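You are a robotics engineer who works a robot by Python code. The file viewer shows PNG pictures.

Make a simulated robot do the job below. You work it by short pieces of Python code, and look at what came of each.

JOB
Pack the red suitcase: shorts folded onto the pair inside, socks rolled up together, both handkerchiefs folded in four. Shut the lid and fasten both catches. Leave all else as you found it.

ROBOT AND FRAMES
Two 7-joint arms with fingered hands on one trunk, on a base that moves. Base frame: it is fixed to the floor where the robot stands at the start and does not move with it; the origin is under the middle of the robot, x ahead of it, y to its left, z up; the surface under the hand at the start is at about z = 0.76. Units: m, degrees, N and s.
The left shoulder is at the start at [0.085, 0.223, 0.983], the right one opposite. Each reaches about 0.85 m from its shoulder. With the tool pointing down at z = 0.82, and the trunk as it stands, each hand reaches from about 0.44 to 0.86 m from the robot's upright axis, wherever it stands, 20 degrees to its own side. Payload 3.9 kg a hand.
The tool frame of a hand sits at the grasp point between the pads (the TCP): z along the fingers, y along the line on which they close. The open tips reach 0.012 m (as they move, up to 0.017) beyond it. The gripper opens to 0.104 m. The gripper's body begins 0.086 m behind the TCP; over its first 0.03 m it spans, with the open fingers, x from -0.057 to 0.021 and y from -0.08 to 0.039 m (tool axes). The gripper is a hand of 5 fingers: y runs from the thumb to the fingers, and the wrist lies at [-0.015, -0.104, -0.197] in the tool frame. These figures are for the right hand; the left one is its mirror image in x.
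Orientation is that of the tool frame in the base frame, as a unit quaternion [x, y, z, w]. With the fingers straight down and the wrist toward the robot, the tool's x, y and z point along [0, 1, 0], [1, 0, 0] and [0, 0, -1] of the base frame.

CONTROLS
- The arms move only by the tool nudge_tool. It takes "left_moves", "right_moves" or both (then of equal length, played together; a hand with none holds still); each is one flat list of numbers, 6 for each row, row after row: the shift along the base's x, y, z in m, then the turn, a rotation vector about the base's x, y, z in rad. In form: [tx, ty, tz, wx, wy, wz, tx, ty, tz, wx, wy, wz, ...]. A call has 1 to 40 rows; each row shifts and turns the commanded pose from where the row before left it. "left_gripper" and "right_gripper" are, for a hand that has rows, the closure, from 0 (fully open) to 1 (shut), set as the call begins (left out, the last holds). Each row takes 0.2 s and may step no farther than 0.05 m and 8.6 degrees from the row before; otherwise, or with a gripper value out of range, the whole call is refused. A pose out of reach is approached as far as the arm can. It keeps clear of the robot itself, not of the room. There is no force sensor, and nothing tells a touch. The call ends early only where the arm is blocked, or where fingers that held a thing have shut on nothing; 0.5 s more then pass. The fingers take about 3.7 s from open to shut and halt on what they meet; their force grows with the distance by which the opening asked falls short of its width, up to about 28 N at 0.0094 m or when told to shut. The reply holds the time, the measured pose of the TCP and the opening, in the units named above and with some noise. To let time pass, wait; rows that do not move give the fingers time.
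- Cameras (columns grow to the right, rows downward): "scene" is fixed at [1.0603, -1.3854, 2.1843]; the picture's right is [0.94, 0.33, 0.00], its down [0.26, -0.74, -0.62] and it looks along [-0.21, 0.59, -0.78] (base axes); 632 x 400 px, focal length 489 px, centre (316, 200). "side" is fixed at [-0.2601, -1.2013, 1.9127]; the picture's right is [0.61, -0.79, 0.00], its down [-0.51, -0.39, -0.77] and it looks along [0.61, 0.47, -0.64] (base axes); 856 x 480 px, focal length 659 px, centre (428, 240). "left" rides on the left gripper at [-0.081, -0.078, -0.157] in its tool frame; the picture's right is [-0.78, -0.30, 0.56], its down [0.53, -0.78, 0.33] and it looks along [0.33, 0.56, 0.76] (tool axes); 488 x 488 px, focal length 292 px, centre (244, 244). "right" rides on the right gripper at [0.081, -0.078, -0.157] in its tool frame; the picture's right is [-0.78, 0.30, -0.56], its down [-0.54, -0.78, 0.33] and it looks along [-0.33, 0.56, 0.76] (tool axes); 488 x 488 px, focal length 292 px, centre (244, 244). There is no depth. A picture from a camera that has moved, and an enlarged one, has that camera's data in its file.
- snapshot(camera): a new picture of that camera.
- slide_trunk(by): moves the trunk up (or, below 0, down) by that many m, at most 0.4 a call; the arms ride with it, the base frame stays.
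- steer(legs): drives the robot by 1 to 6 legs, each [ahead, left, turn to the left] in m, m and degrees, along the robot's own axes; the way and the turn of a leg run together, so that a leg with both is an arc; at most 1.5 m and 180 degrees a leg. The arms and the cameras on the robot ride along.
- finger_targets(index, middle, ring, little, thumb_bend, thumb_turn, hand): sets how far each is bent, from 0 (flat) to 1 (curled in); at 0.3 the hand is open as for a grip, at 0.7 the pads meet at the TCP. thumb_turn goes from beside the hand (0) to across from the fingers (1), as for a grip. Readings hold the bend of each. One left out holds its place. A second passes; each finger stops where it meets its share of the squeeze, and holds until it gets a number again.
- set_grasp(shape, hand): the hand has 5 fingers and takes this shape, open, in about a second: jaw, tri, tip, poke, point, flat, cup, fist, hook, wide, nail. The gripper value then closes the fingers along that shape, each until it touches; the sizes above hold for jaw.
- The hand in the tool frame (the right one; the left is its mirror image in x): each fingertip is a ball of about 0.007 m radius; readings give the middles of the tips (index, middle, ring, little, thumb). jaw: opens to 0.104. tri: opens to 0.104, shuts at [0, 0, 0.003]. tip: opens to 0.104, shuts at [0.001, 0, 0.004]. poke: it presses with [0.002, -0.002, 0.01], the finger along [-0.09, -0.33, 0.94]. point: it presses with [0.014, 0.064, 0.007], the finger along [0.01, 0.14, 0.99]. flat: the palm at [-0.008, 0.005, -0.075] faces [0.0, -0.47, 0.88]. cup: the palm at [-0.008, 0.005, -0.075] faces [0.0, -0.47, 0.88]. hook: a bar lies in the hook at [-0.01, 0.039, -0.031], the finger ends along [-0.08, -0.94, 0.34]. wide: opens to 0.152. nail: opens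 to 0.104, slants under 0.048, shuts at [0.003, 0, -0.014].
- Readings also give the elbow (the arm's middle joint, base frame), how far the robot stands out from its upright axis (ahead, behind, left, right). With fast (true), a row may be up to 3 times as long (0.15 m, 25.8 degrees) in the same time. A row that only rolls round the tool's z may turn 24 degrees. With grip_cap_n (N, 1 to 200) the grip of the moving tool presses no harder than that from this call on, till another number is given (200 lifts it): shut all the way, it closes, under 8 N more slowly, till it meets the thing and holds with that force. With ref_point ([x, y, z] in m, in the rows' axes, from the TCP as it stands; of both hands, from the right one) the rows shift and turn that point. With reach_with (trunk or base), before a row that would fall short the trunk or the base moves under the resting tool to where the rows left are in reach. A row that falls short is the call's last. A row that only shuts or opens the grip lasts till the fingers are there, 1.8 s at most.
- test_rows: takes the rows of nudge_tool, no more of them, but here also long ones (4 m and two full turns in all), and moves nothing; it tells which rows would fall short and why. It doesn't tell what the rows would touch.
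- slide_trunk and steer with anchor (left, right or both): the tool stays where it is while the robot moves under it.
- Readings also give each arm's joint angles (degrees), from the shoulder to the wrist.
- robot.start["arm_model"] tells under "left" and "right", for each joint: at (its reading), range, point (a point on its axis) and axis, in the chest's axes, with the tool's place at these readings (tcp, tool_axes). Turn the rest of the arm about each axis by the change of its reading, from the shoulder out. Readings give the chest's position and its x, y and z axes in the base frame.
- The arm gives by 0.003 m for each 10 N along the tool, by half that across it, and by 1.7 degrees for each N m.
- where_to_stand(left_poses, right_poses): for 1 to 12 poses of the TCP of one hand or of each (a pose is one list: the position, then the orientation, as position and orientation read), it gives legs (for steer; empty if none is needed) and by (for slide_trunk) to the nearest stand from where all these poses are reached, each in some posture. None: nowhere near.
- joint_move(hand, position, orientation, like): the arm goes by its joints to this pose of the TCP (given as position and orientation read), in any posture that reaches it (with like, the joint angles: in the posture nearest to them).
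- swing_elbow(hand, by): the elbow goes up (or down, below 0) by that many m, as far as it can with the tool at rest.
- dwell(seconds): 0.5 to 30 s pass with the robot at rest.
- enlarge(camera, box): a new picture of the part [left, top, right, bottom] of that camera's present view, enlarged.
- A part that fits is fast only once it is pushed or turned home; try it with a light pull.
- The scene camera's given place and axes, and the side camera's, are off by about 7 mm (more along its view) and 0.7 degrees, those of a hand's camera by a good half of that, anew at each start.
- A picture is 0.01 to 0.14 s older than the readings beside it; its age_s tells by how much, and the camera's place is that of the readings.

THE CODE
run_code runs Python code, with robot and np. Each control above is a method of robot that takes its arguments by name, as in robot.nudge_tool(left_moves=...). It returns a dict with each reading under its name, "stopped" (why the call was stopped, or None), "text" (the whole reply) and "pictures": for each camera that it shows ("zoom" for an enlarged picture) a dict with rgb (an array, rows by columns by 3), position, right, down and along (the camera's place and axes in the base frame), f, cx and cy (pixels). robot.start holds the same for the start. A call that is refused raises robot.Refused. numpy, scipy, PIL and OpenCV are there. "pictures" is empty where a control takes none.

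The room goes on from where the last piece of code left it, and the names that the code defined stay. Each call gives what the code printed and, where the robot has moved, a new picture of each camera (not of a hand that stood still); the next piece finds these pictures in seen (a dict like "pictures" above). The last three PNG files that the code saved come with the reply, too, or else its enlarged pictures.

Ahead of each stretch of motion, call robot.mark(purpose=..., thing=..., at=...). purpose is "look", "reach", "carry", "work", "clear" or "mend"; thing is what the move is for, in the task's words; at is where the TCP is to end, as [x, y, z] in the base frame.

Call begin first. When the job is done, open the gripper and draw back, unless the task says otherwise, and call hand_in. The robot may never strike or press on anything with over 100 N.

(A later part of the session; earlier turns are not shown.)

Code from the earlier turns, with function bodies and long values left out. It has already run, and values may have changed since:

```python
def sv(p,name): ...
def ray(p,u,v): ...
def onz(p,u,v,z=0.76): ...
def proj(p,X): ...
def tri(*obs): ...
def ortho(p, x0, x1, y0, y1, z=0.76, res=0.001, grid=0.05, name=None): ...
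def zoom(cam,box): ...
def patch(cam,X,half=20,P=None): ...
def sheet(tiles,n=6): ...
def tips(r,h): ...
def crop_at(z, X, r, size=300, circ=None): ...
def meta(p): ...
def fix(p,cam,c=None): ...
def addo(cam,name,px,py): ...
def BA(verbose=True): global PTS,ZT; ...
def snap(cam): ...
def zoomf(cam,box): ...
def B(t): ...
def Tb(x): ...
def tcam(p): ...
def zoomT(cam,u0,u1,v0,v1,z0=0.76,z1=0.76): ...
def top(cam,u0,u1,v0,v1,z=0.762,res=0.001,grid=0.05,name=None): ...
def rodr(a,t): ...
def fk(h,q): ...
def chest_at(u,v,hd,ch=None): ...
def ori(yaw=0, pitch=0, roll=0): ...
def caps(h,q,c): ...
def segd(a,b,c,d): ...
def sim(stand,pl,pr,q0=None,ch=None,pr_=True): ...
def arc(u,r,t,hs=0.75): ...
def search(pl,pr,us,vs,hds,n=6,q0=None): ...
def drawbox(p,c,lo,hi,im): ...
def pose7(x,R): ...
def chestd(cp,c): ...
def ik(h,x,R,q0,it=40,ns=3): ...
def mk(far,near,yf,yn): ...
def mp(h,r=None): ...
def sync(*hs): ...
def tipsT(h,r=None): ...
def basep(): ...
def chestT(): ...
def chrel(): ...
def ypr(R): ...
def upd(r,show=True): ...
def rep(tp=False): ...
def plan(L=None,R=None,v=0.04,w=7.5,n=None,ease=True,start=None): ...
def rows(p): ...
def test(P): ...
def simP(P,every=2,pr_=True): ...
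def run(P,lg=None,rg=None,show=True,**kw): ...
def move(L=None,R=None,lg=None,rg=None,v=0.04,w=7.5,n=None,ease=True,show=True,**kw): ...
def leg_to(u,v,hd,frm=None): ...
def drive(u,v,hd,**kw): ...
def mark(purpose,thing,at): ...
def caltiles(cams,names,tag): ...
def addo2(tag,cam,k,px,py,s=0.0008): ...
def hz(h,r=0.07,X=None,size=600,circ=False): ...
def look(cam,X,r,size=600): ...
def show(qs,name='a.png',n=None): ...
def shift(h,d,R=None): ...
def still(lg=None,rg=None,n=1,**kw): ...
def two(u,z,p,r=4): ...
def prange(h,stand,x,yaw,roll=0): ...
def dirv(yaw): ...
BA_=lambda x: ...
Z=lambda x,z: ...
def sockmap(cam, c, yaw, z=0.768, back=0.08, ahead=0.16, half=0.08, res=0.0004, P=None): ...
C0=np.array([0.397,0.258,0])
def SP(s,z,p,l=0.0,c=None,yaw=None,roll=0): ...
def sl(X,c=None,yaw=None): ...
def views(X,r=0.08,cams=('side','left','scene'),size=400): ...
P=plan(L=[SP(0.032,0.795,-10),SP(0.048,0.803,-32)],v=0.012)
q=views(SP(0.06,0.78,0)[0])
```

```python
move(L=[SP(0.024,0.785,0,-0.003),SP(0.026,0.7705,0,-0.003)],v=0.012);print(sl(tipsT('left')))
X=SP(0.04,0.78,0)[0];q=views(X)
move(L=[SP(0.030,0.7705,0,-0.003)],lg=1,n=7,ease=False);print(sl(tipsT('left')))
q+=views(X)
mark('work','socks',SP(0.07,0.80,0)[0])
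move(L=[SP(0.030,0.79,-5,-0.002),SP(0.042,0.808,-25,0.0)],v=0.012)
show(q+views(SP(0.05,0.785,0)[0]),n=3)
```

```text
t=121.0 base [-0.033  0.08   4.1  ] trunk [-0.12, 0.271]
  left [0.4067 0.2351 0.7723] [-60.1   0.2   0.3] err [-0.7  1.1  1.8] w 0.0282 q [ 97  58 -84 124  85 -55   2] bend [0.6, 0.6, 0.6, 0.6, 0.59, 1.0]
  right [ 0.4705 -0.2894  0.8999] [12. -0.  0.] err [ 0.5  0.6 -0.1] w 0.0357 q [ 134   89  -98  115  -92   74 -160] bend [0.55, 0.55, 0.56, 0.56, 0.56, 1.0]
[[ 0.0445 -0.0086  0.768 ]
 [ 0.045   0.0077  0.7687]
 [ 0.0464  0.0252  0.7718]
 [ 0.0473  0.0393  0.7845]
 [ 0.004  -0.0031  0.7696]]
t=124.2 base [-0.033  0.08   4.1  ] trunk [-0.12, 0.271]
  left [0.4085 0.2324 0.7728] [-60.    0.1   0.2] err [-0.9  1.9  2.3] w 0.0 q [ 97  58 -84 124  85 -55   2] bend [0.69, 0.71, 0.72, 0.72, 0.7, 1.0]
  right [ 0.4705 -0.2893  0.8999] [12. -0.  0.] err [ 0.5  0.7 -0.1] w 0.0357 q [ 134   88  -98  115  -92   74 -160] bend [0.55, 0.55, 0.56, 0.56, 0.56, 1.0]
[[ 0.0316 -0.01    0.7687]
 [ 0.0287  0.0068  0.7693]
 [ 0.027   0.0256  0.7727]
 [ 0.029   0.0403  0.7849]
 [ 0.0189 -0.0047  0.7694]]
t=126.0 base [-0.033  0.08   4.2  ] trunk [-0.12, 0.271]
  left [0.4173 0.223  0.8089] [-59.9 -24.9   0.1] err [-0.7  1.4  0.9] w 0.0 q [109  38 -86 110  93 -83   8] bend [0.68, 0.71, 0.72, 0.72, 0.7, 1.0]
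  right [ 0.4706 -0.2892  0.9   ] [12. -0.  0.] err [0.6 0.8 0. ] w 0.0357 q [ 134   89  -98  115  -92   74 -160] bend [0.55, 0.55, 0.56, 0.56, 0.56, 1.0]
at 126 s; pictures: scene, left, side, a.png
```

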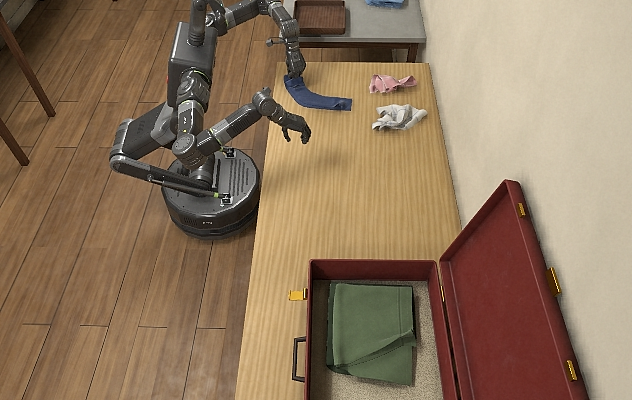

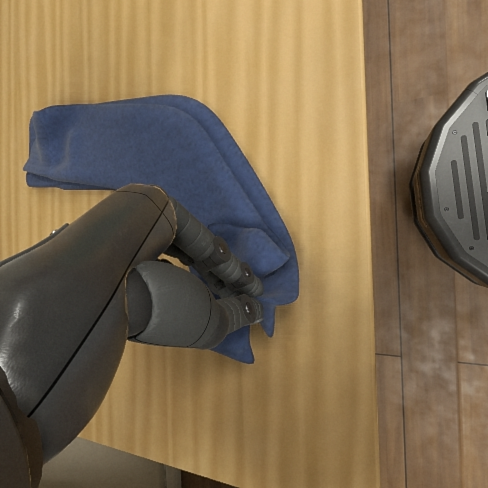

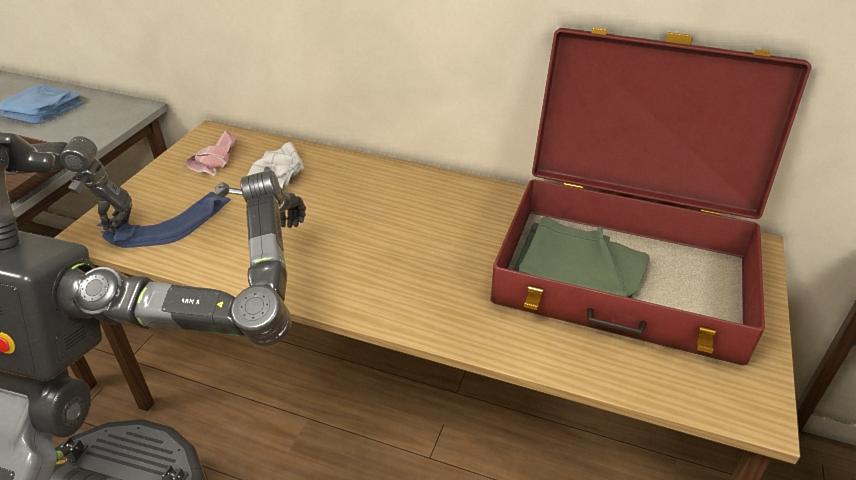

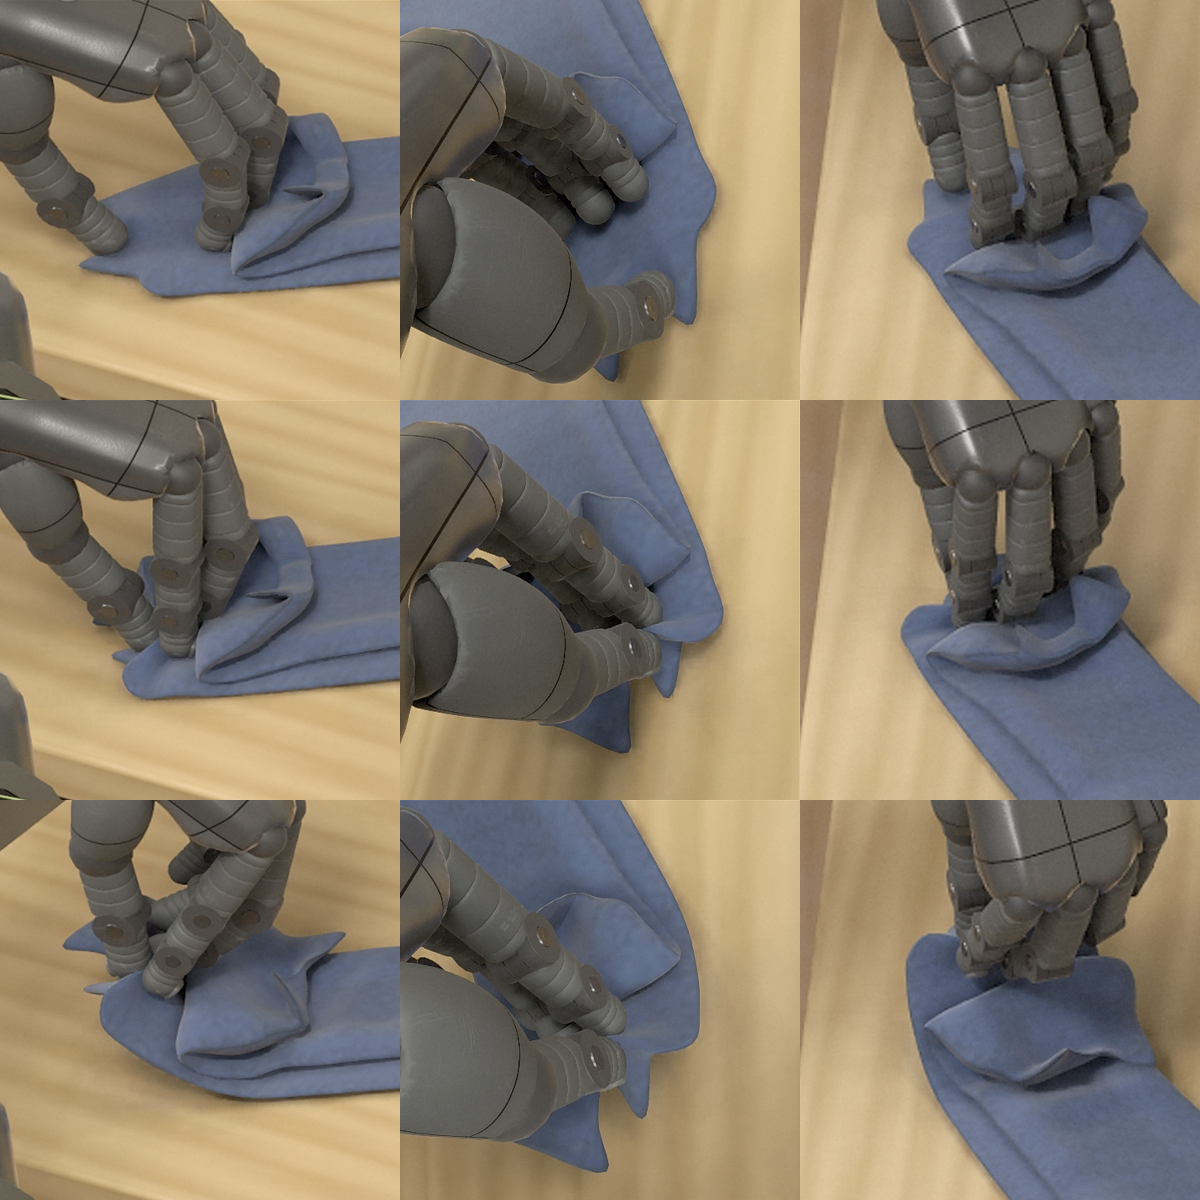

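```python
move(L=[SP(0.060,0.806,-45),SP(0.072,0.797,-56)],v=0.012)
X=SP(0.07,0.78,0)[0];q=views(X)
move(L=[SP(0.082,0.80,-56),SP(0.10,0.812,-52)],lg=0.8,n=6);
show(q+views(X),n=3)
```

```text
t=128.3 base [-0.033  0.08   4.1  ] trunk [-0.12, 0.271]
  left [0.4322 0.1962 0.7974] [-59.9 -56.3   0.2] err [-0.8  0.6  0.4] w 0.0 q [ 111   12  -97   83   98 -104    6] bend [0.68, 0.71, 0.72, 0.72, 0.7, 1.0]
  right [ 0.4707 -0.2895  0.8998] [12.  -0.1 -0.1] err [ 0.7  0.5 -0.2] w 0.0357 q [ 134   89  -98  115  -93   74 -160] bend [0.55, 0.55, 0.56, 0.56, 0.56, 1.0]
t=129.9 base [-0.033  0.08   4.1  ] trunk [-0.12, 0.271]
  left [0.4465 0.172  0.8126] [-60.3 -51.9  -0.3] err [-0.5  0.6  0.6] w 0.0216 q [ 112   10  -94   80   99 -103    5] bend [0.62, 0.62, 0.62, 0.62, 0.62, 1.0]
  right [ 0.4708 -0.2897  0.8997] [12.  -0.1 -0.1] err [ 0.8  0.3 -0.3] w 0.0357 q [ 134   89  -98  115  -93   74 -160] bend [0.55, 0.55, 0.56, 0.56, 0.56, 1.0]
at 130 s; pictures: scene, left, side, a.png
```

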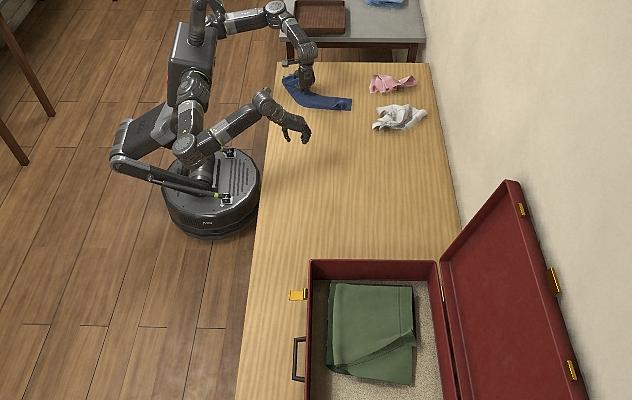

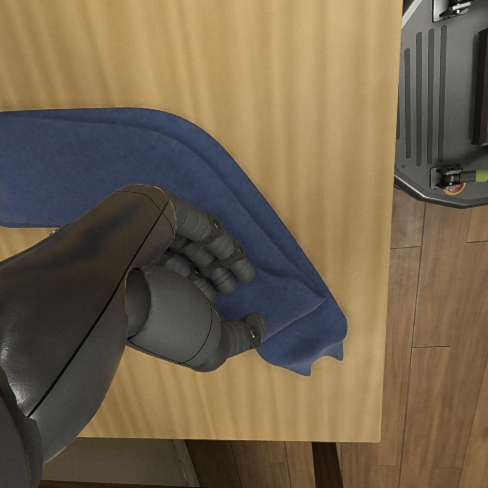

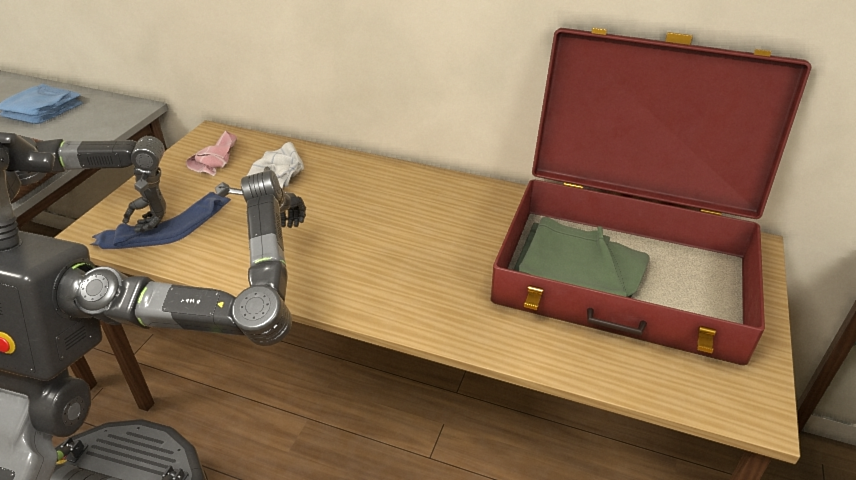

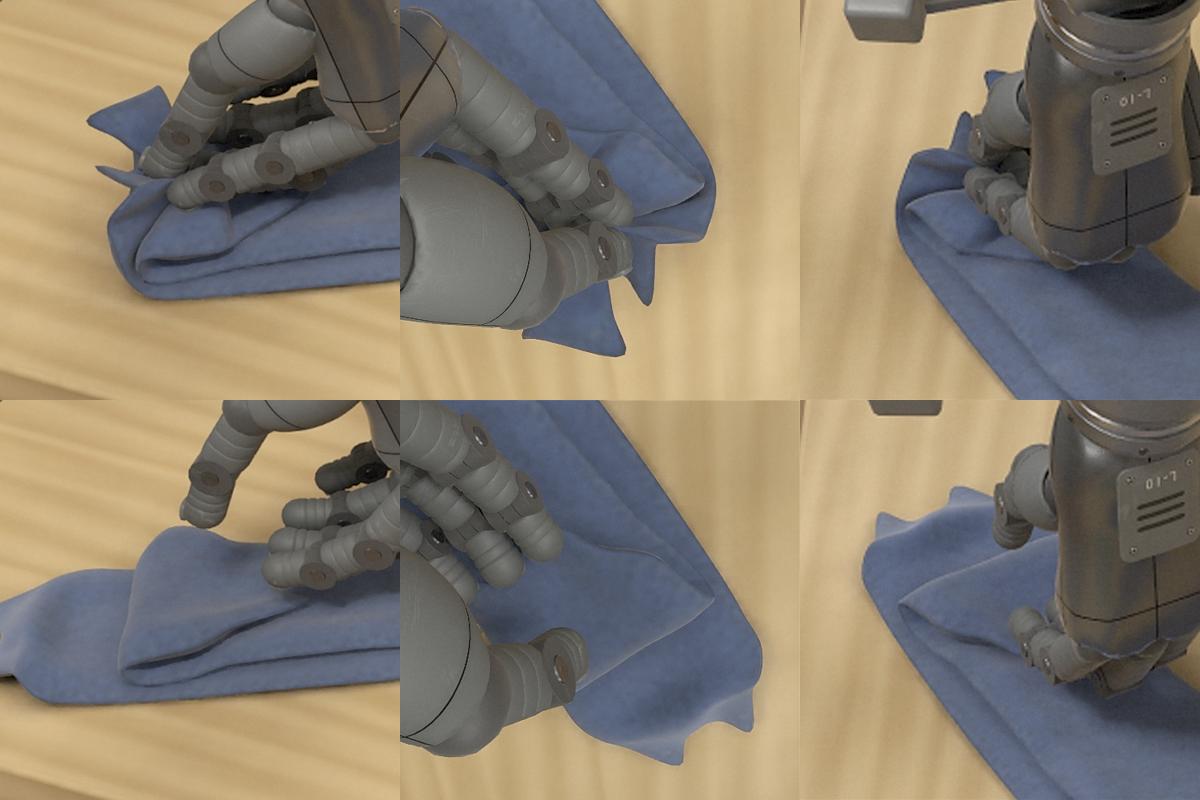

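```python
mark('mend','socks',SP(0.01,0.772,0)[0])
move(L=[SP(0.075,0.825,-33),SP(0.008,0.80,0)],lg=0.76,v=0.025)
show([sockmap(c,C0,-60,z=0.765,back=0.05,ahead=0.15) for c in('left','side','scene')])
```

```text
t=131.9 base [-0.033  0.08   4.1  ] trunk [-0.12, 0.271]
  left [0.4002 0.2523 0.8002] [-60.    0.3   0. ] err [-0.8  1.3  0.2] w 0.0249 q [ 98  62 -79 125  90 -59  -1] bend [0.61, 0.61, 0.61, 0.6, 0.61, 1.0]
  right [ 0.4705 -0.289   0.9001] [12. -0.  0.] err [0.5 1.  0.1] w 0.0357 q [ 134   89  -98  115  -92   74 -160] bend [0.55, 0.55, 0.56, 0.56, 0.56, 1.0]
at 132 s; pictures: scene, left, side, a.png
```

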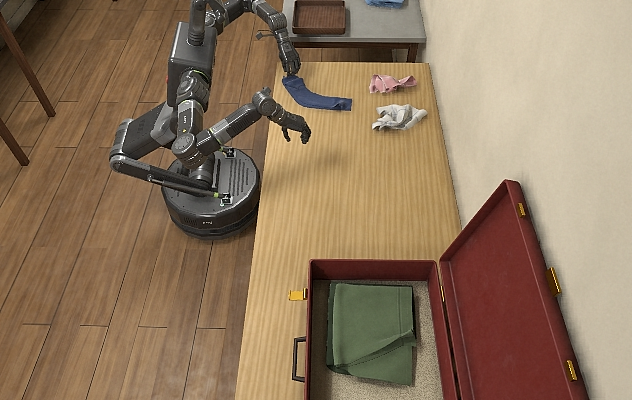

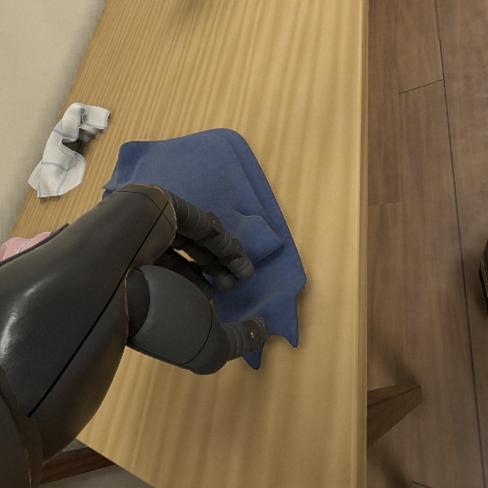

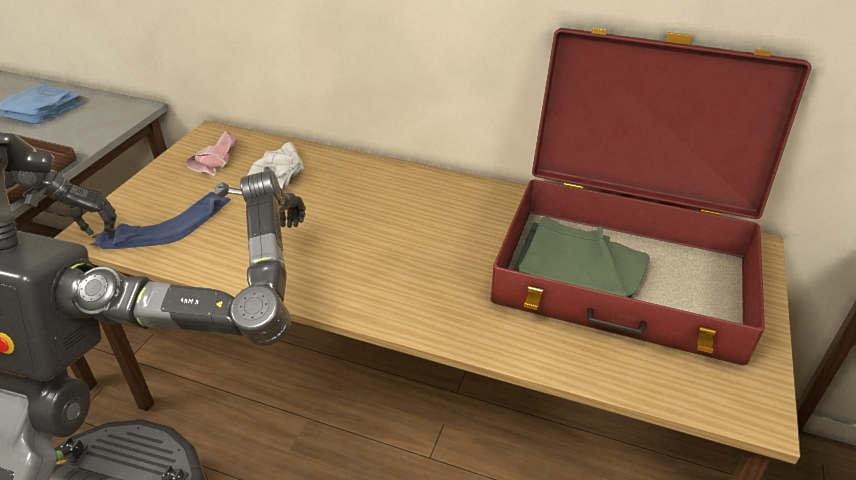

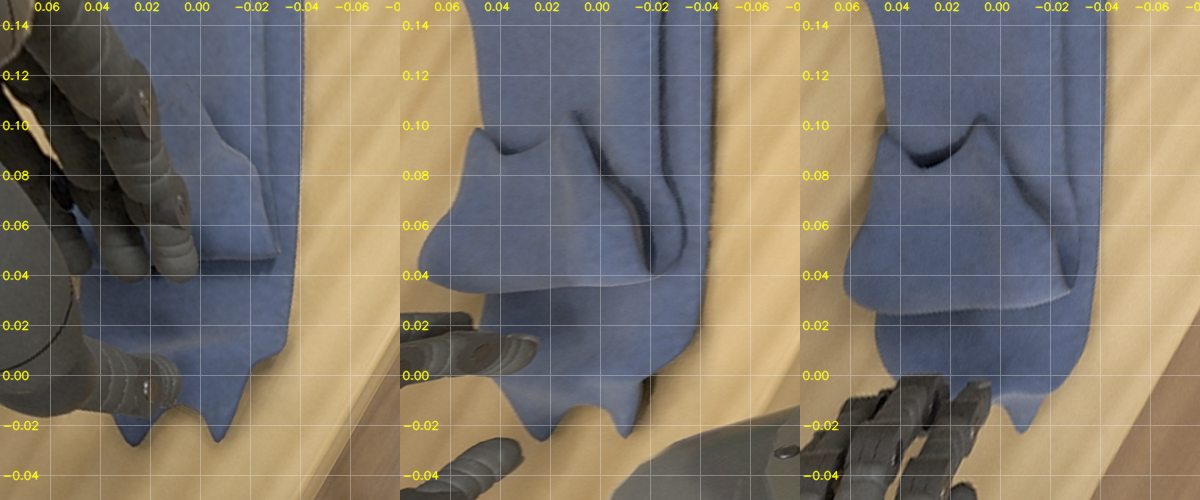

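```python
move(L=[SP(0.003,0.785,0,-0.004),SP(0.003,0.7705,0,-0.004)],lg=0.8,v=0.012,show=False)
move(L=[SP(0.008,0.7705,0,-0.004)],lg=1,n=6,ease=False);print(sl(tipsT('left')))
mark('work','socks',SP(0.085,0.795,0)[0])
move(L=[SP(0.012,0.79,-8,-0.003),SP(0.04,0.812,-30,0.0),SP(0.07,0.808,-48,0.002),SP(0.088,0.796,-56,0.003)],v=0.012)
X=SP(0.07,0.78,0)[0];show(views(X),n=3)
```

```text
t=136.0 base [-0.033  0.08   4.1  ] trunk [-0.12, 0.271]
  left [0.3963 0.25   0.772 ] [-60.1   0.1  -0. ] err [-1.2  0.9  1.5] w 0.0 q [ 95  62 -82 126  86 -55   0] bend [0.71, 0.72, 0.72, 0.72, 0.73, 1.0]
  right [ 0.4706 -0.2893  0.9   ] [12. -0.  0.] err [0.6 0.7 0. ] w 0.0357 q [ 134   88  -98  115  -93   74 -160] bend [0.55, 0.55, 0.56, 0.56, 0.56, 1.0]
[[ 0.008  -0.0117  0.7691]
 [ 0.0052  0.0069  0.7691]
 [ 0.0063  0.0236  0.7706]
 [ 0.0082  0.0389  0.7848]
 [ 0.0053 -0.0031  0.7696]]
t=138.4 base [-0.033  0.08   4.1  ] trunk [-0.12, 0.271]
  left [0.4427 0.184  0.7965] [-59.7 -56.1   0.2] err [-0.9  0.7  0.5] w 0.0 q [ 110    9  -96   79   97 -105    5] bend [0.7, 0.71, 0.71, 0.71, 0.71, 1.0]
  right [ 0.4708 -0.2897  0.8997] [12.  -0.1 -0.1] err [ 0.8  0.3 -0.3] w 0.0357 q [ 134   89  -98  115  -93   74 -160] bend [0.55, 0.55, 0.56, 0.56, 0.56, 1.0]
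at 138 s; pictures: scene, left, side, a.png
```

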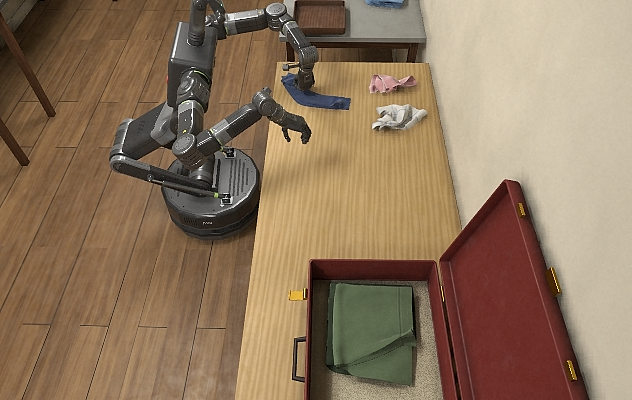

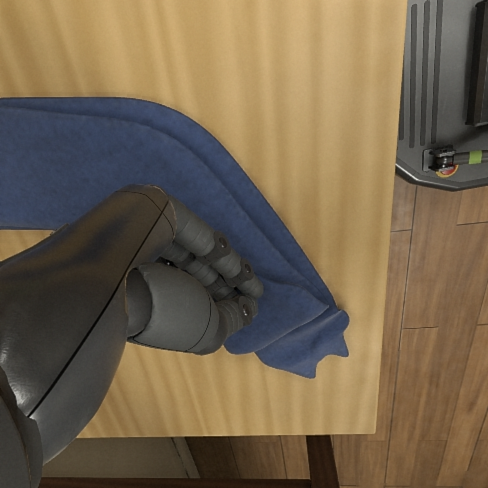

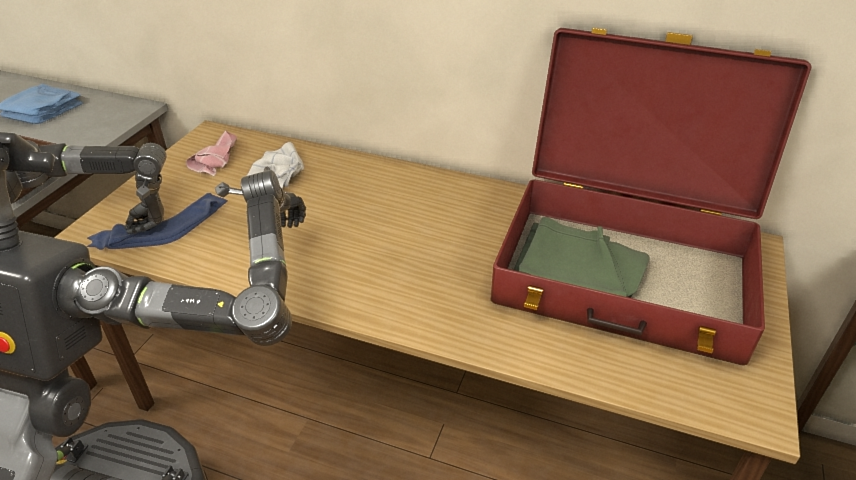

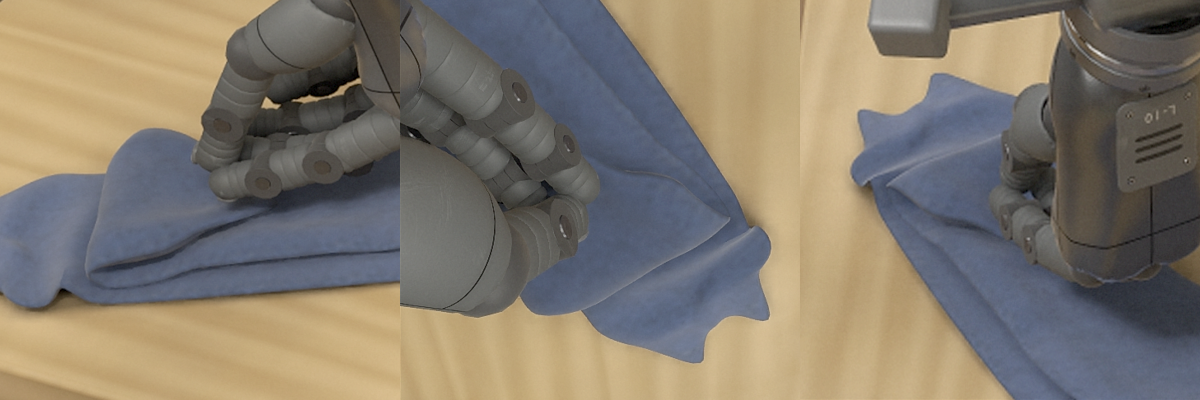

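```python
mark('mend','socks',SP(0.0,0.772,0)[0])
move(L=[SP(0.07,0.825,-35),SP(0.0,0.803,2)],lg=0.7,v=0.025)
show([sockmap(c,C0,-60,z=0.765,back=0.06,ahead=0.14) for c in('left','side','scene')]);show(views(SP(0.01,0.77,0)[0],0.06),'b.png')
```

```text
t=140.5 base [-0.033  0.08   4.1  ] trunk [-0.12, 0.271]
  left [0.3963 0.259  0.804 ] [-60.    2.2   0.3] err [-0.7  1.   1. ] w 0.0324 q [ 96  64 -76 127  91 -57  -3] bend [0.58, 0.58, 0.58, 0.58, 0.57, 1.0]
  right [ 0.4704 -0.2888  0.9002] [12. -0.  0.] err [0.4 1.2 0.2] w 0.0357 q [ 134   88  -98  115  -92   74 -160] bend [0.55, 0.55, 0.56, 0.56, 0.56, 1.0]
at 140 s; pictures: scene, left, side, a.png, b.png
```

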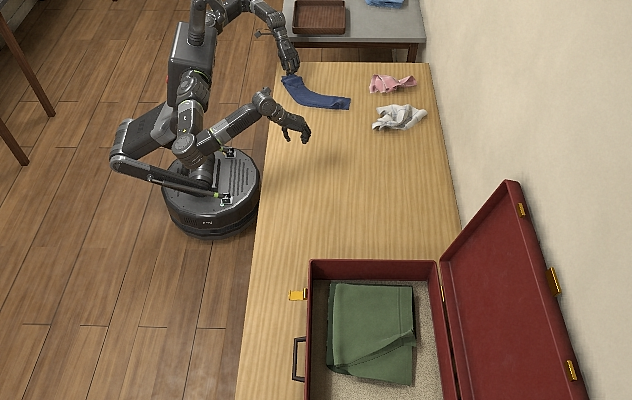

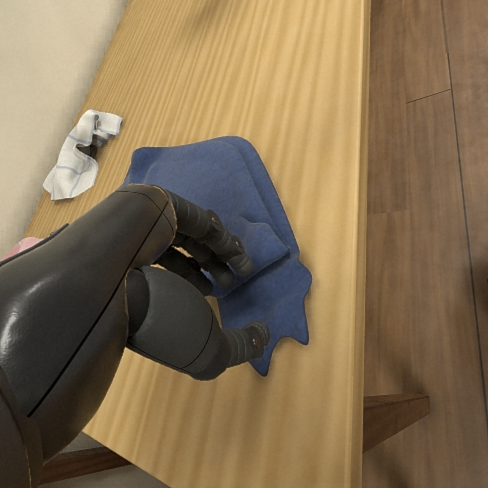

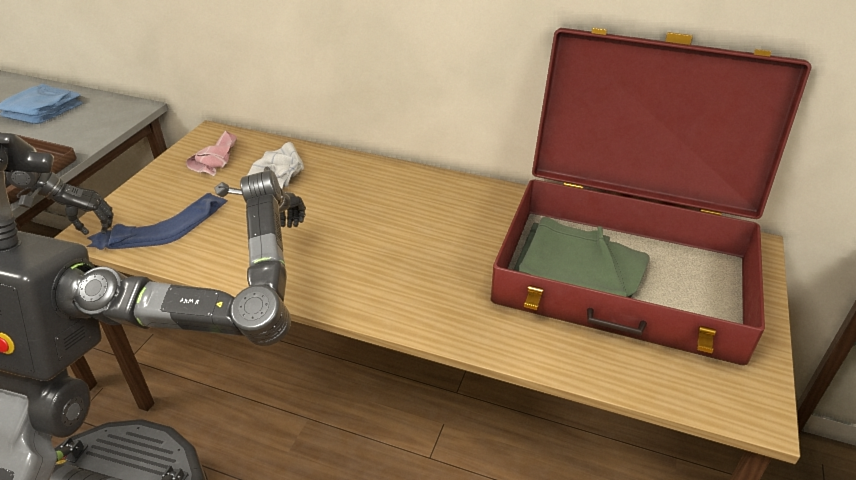

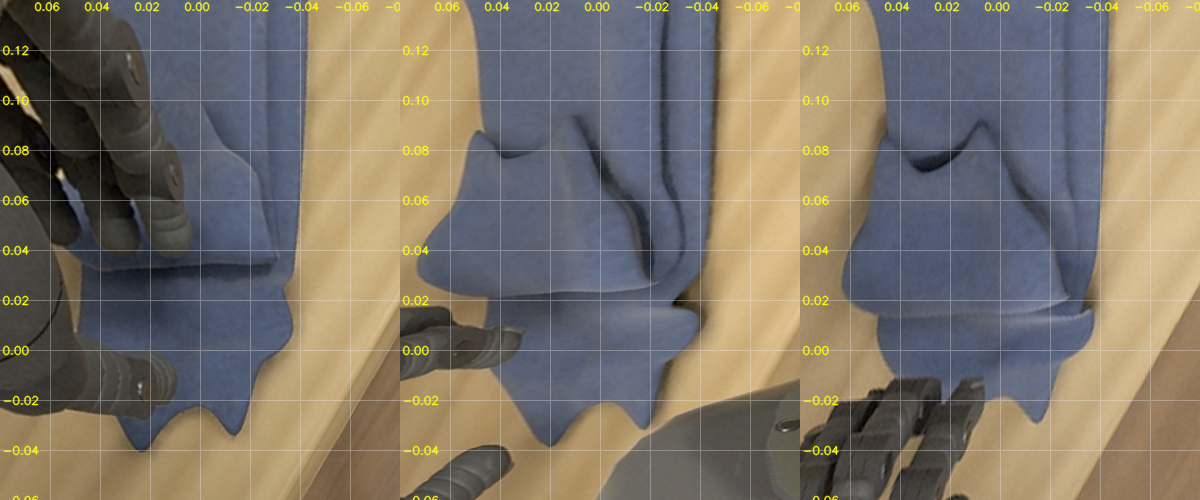

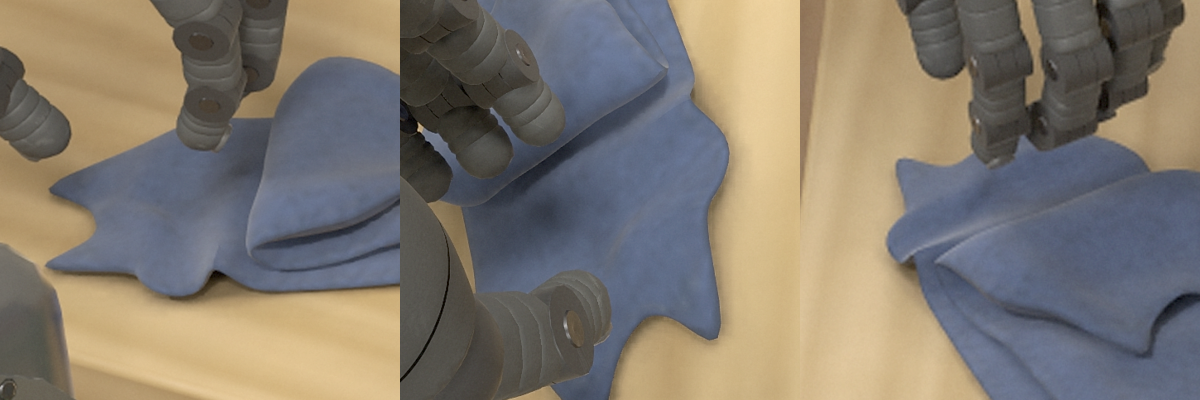

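```python
move(L=[SP(0.016,0.792,4.5,0.0),SP(0.0175,0.7705,4.5,0.0)],lg=0.6,v=0.01);print(sl(tipsT('left')))
X=SP(0.03,0.78,0)[0];q=views(X)
move(L=[SP(0.036,0.7705,4.5,0.0)],lg=1,n=9,ease=False);print(sl(tipsT('left')))
q+=views(X)
mark('work','socks',SP(0.115,0.795,0)[0])
move(L=[SP(0.040,0.792,-8,0.0),SP(0.07,0.82,-28,0.0)],v=0.012)
show(q+views(SP(0.07,0.79,0)[0]),n=3)
```

```text
t=142.1 base [-0.033  0.08   4.1  ] trunk [-0.12, 0.271]
  left [0.4047 0.2435 0.7743] [-59.9   4.6   0.1] err [-1.   0.6  3.8] w 0.0429 q [ 92  63 -80 126  86 -51  -2] bend [0.54, 0.55, 0.54, 0.54, 0.52, 1.0]
  right [ 0.4705 -0.2893  0.8997] [12. -0.  0.] err [ 0.5  0.7 -0.3] w 0.0357 q [ 134   88  -98  115  -93   74 -160] bend [0.55, 0.55, 0.56, 0.56, 0.56, 1.0]
[[ 0.0449 -0.0067  0.7721]
 [ 0.044   0.0101  0.7721]
 [ 0.0442  0.0282  0.7766]
 [ 0.0452  0.0417  0.7875]
 [-0.0125 -0.0004  0.7688]]
t=144.5 base [-0.033  0.08   4.2  ] trunk [-0.12, 0.271]
  left [0.4142 0.2275 0.7743] [-59.9   4.7   0.2] err [-0.8  0.7  3.8] w 0.0 q [ 92  59 -80 124  84 -51   1] bend [0.71, 0.72, 0.72, 0.72, 0.7, 1.0]
  right [ 0.4706 -0.2891  0.8998] [12.  -0.1 -0.1] err [ 0.6  0.9 -0.2] w 0.0357 q [ 134   88  -98  115  -93   74 -160] bend [0.55, 0.55, 0.56, 0.56, 0.56, 1.0]
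[[ 0.0355 -0.0063  0.7706]
 [ 0.0372  0.0097  0.7704]
 [ 0.0349  0.0261  0.7735]
 [ 0.0357  0.0428  0.7856]
 [ 0.031   0.0026  0.7721]]
t=146.5 base [-0.033  0.08   4.1  ] trunk [-0.12, 0.271]
  left [0.4305 0.1982 0.8202] [-59.8 -27.8   0.3] err [-1.5  0.8  0.2] w 0.0 q [110  31 -85 104  94 -87   9] bend [0.7, 0.71, 0.71, 0.71, 0.7, 1.0]
  right [ 0.4706 -0.2892  0.9001] [12. -0.  0.] err [0.6 0.8 0.1] w 0.0357 q [ 134   89  -98  115  -93   74 -160] bend [0.55, 0.55, 0.56, 0.56, 0.56, 1.0]
at 147 s; pictures: scene, left, side, a.png
```

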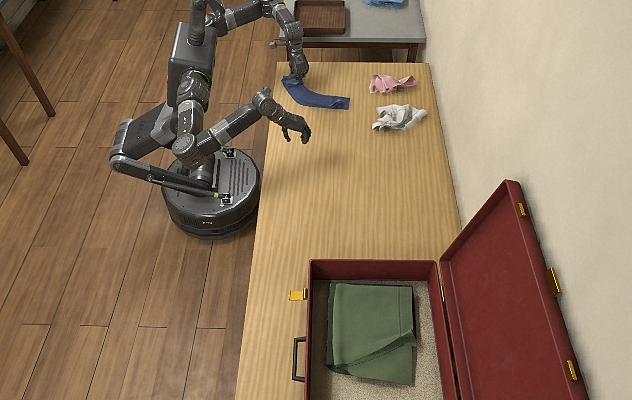

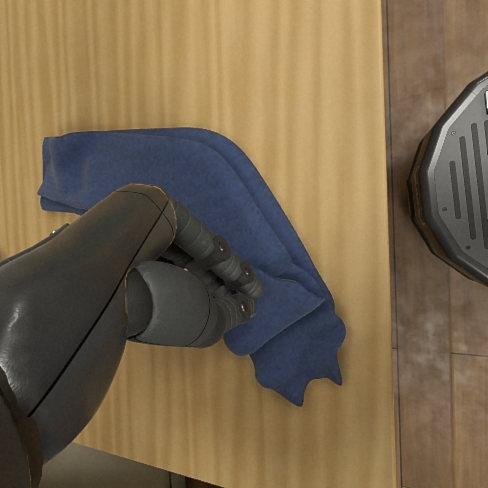

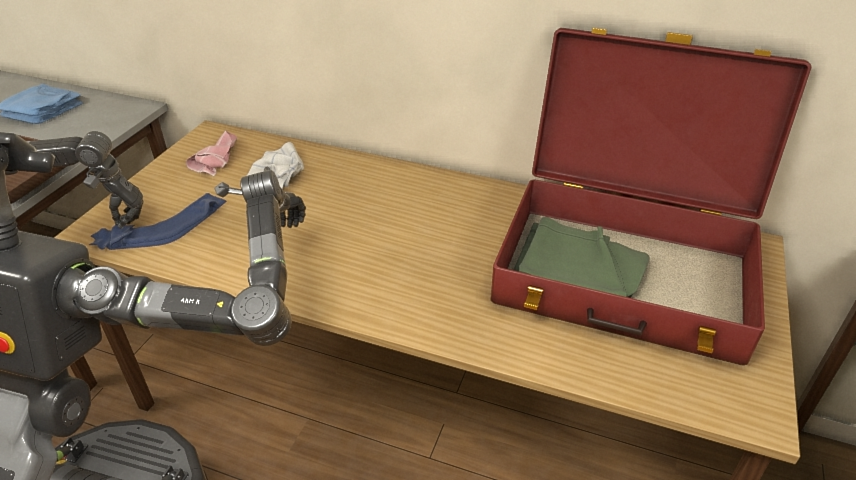

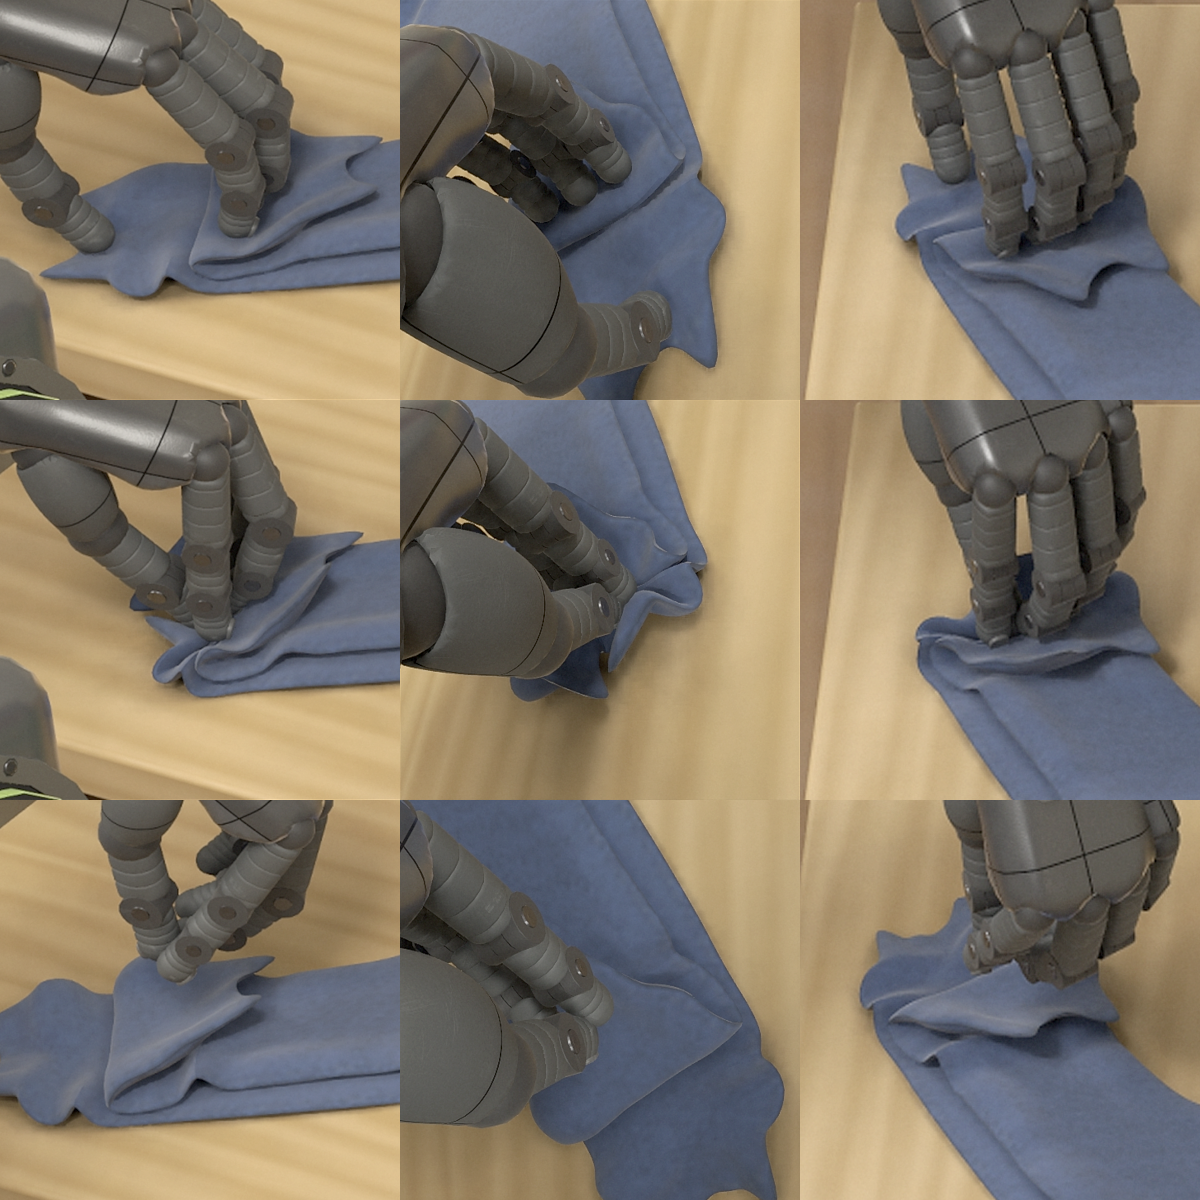

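```python
mark('mend','socks',SP(0.005,0.772,0)[0])
move(L=[SP(0.045,0.82,-15),SP(0.003,0.80,2)],lg=0.74,v=0.02,n=7)
show([sockmap(c,C0,-60,z=0.765,back=0.06,ahead=0.14) for c in('left','side','scene')]);show(views(SP(0.01,0.77,0)[0],0.06),'b.png')
```

```text
t=148.4 base [-0.033  0.08   4.1  ] trunk [-0.12, 0.271]
  left [0.3972 0.2561 0.8006] [-60.    1.8   0.2] err [-1.3  0.7  0.6] w 0.0264 q [ 95  64 -76 126  90 -57  -2] bend [0.59, 0.6, 0.59, 0.59, 0.59, 1.0]
  right [ 0.4707 -0.289   0.9   ] [12.  -0.1 -0.1] err [0.7 1.  0. ] w 0.0357 q [ 134   88  -98  115  -93   74 -160] bend [0.55, 0.55, 0.56, 0.56, 0.56, 1.0]
at 148 s; pictures: scene, left, side, a.png, b.png
```

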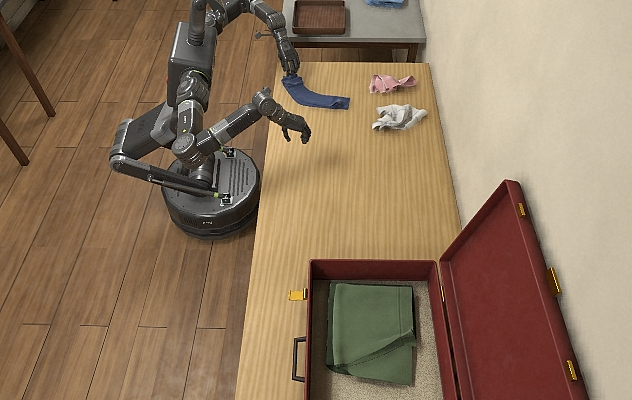

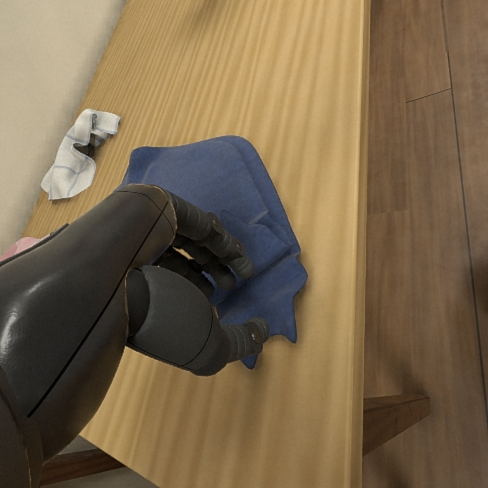

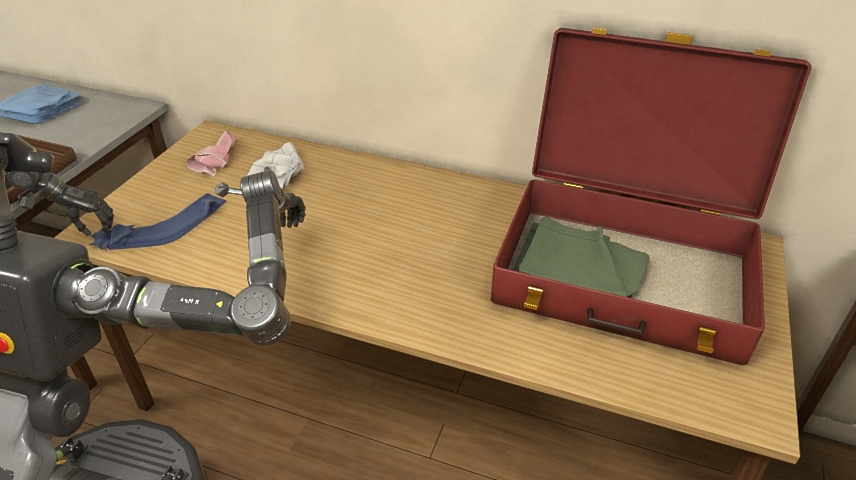

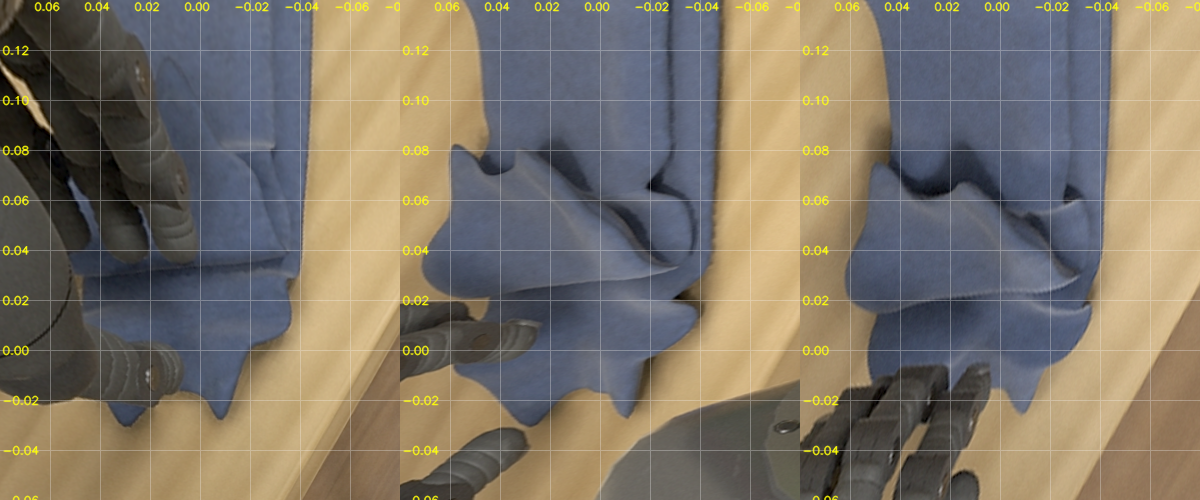

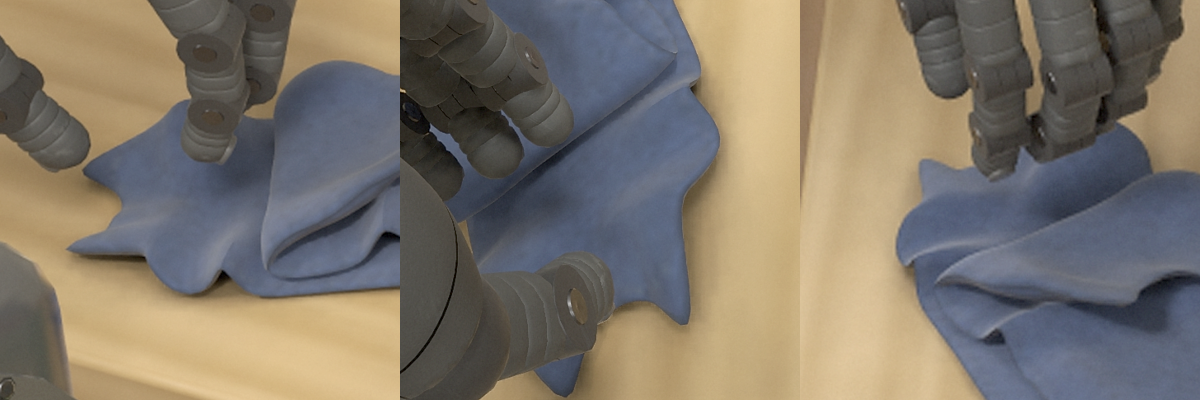

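```python
move(L=[SP(0.004,0.785,2,-0.002),SP(0.007,0.770,3,-0.002)],v=0.012,show=False);print(sl(tipsT('left')))
move(L=[SP(0.009,0.7695,9,-0.002)],lg=1,n=7,ease=False);print(sl(tipsT('left')))
X=SP(0.02,0.78,0)[0];q=views(X)
mark('work','socks',SP(0.10,0.795,0)[0])
move(L=[SP(0.012,0.79,0,0.0),SP(0.035,0.818,-20,0.002)],v=0.012)
show(q+views(SP(0.04,0.79,0)[0]),n=3)
```

```text
[[ 0.0256 -0.0085  0.7696]
 [ 0.0258  0.0093  0.7704]
 [ 0.0264  0.0259  0.7734]
 [ 0.0281  0.0381  0.7856]
 [-0.0165 -0.0021  0.7686]]
t=151.5 base [-0.033  0.08   4.1  ] trunk [-0.12, 0.271]
  left [0.3989 0.25   0.7742] [-60.2   9.1   0.3] err [-0.8  0.8  4.7] w 0.0 q [ 90  67 -79 128  88 -45  -6] bend [0.7, 0.71, 0.72, 0.72, 0.7, 1.0]
  right [ 0.4703 -0.289   0.8999] [12.  -0.1 -0.1] err [ 0.3  1.  -0.1] w 0.0357 q [ 134   88  -98  115  -92   74 -160] bend [0.55, 0.55, 0.56, 0.56, 0.56, 1.0]
[[ 0.0092 -0.0092  0.7708]
 [ 0.0094  0.008   0.7711]
 [ 0.0077  0.0261  0.7743]
 [ 0.0083  0.0397  0.7882]
 [-0.0008 -0.0029  0.7685]]
t=153.9 base [-0.033  0.08   4.1  ] trunk [-0.12, 0.271]
  left [0.4153 0.229  0.8176] [-60.1 -19.8  -0. ] err [-0.9  0.3 -0.4] w 0.0 q [107  42 -82 113  93 -80   7] bend [0.7, 0.72, 0.72, 0.72, 0.71, 1.0]
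  right [ 0.4707 -0.2894  0.8998] [12.  -0.1 -0.1] err [ 0.7  0.6 -0.2] w 0.0357 q [ 134   89  -98  115  -92   74 -160] bend [0.55, 0.55, 0.56, 0.56, 0.56, 1.0]
at 154 s; pictures: scene, left, side, a.png
```

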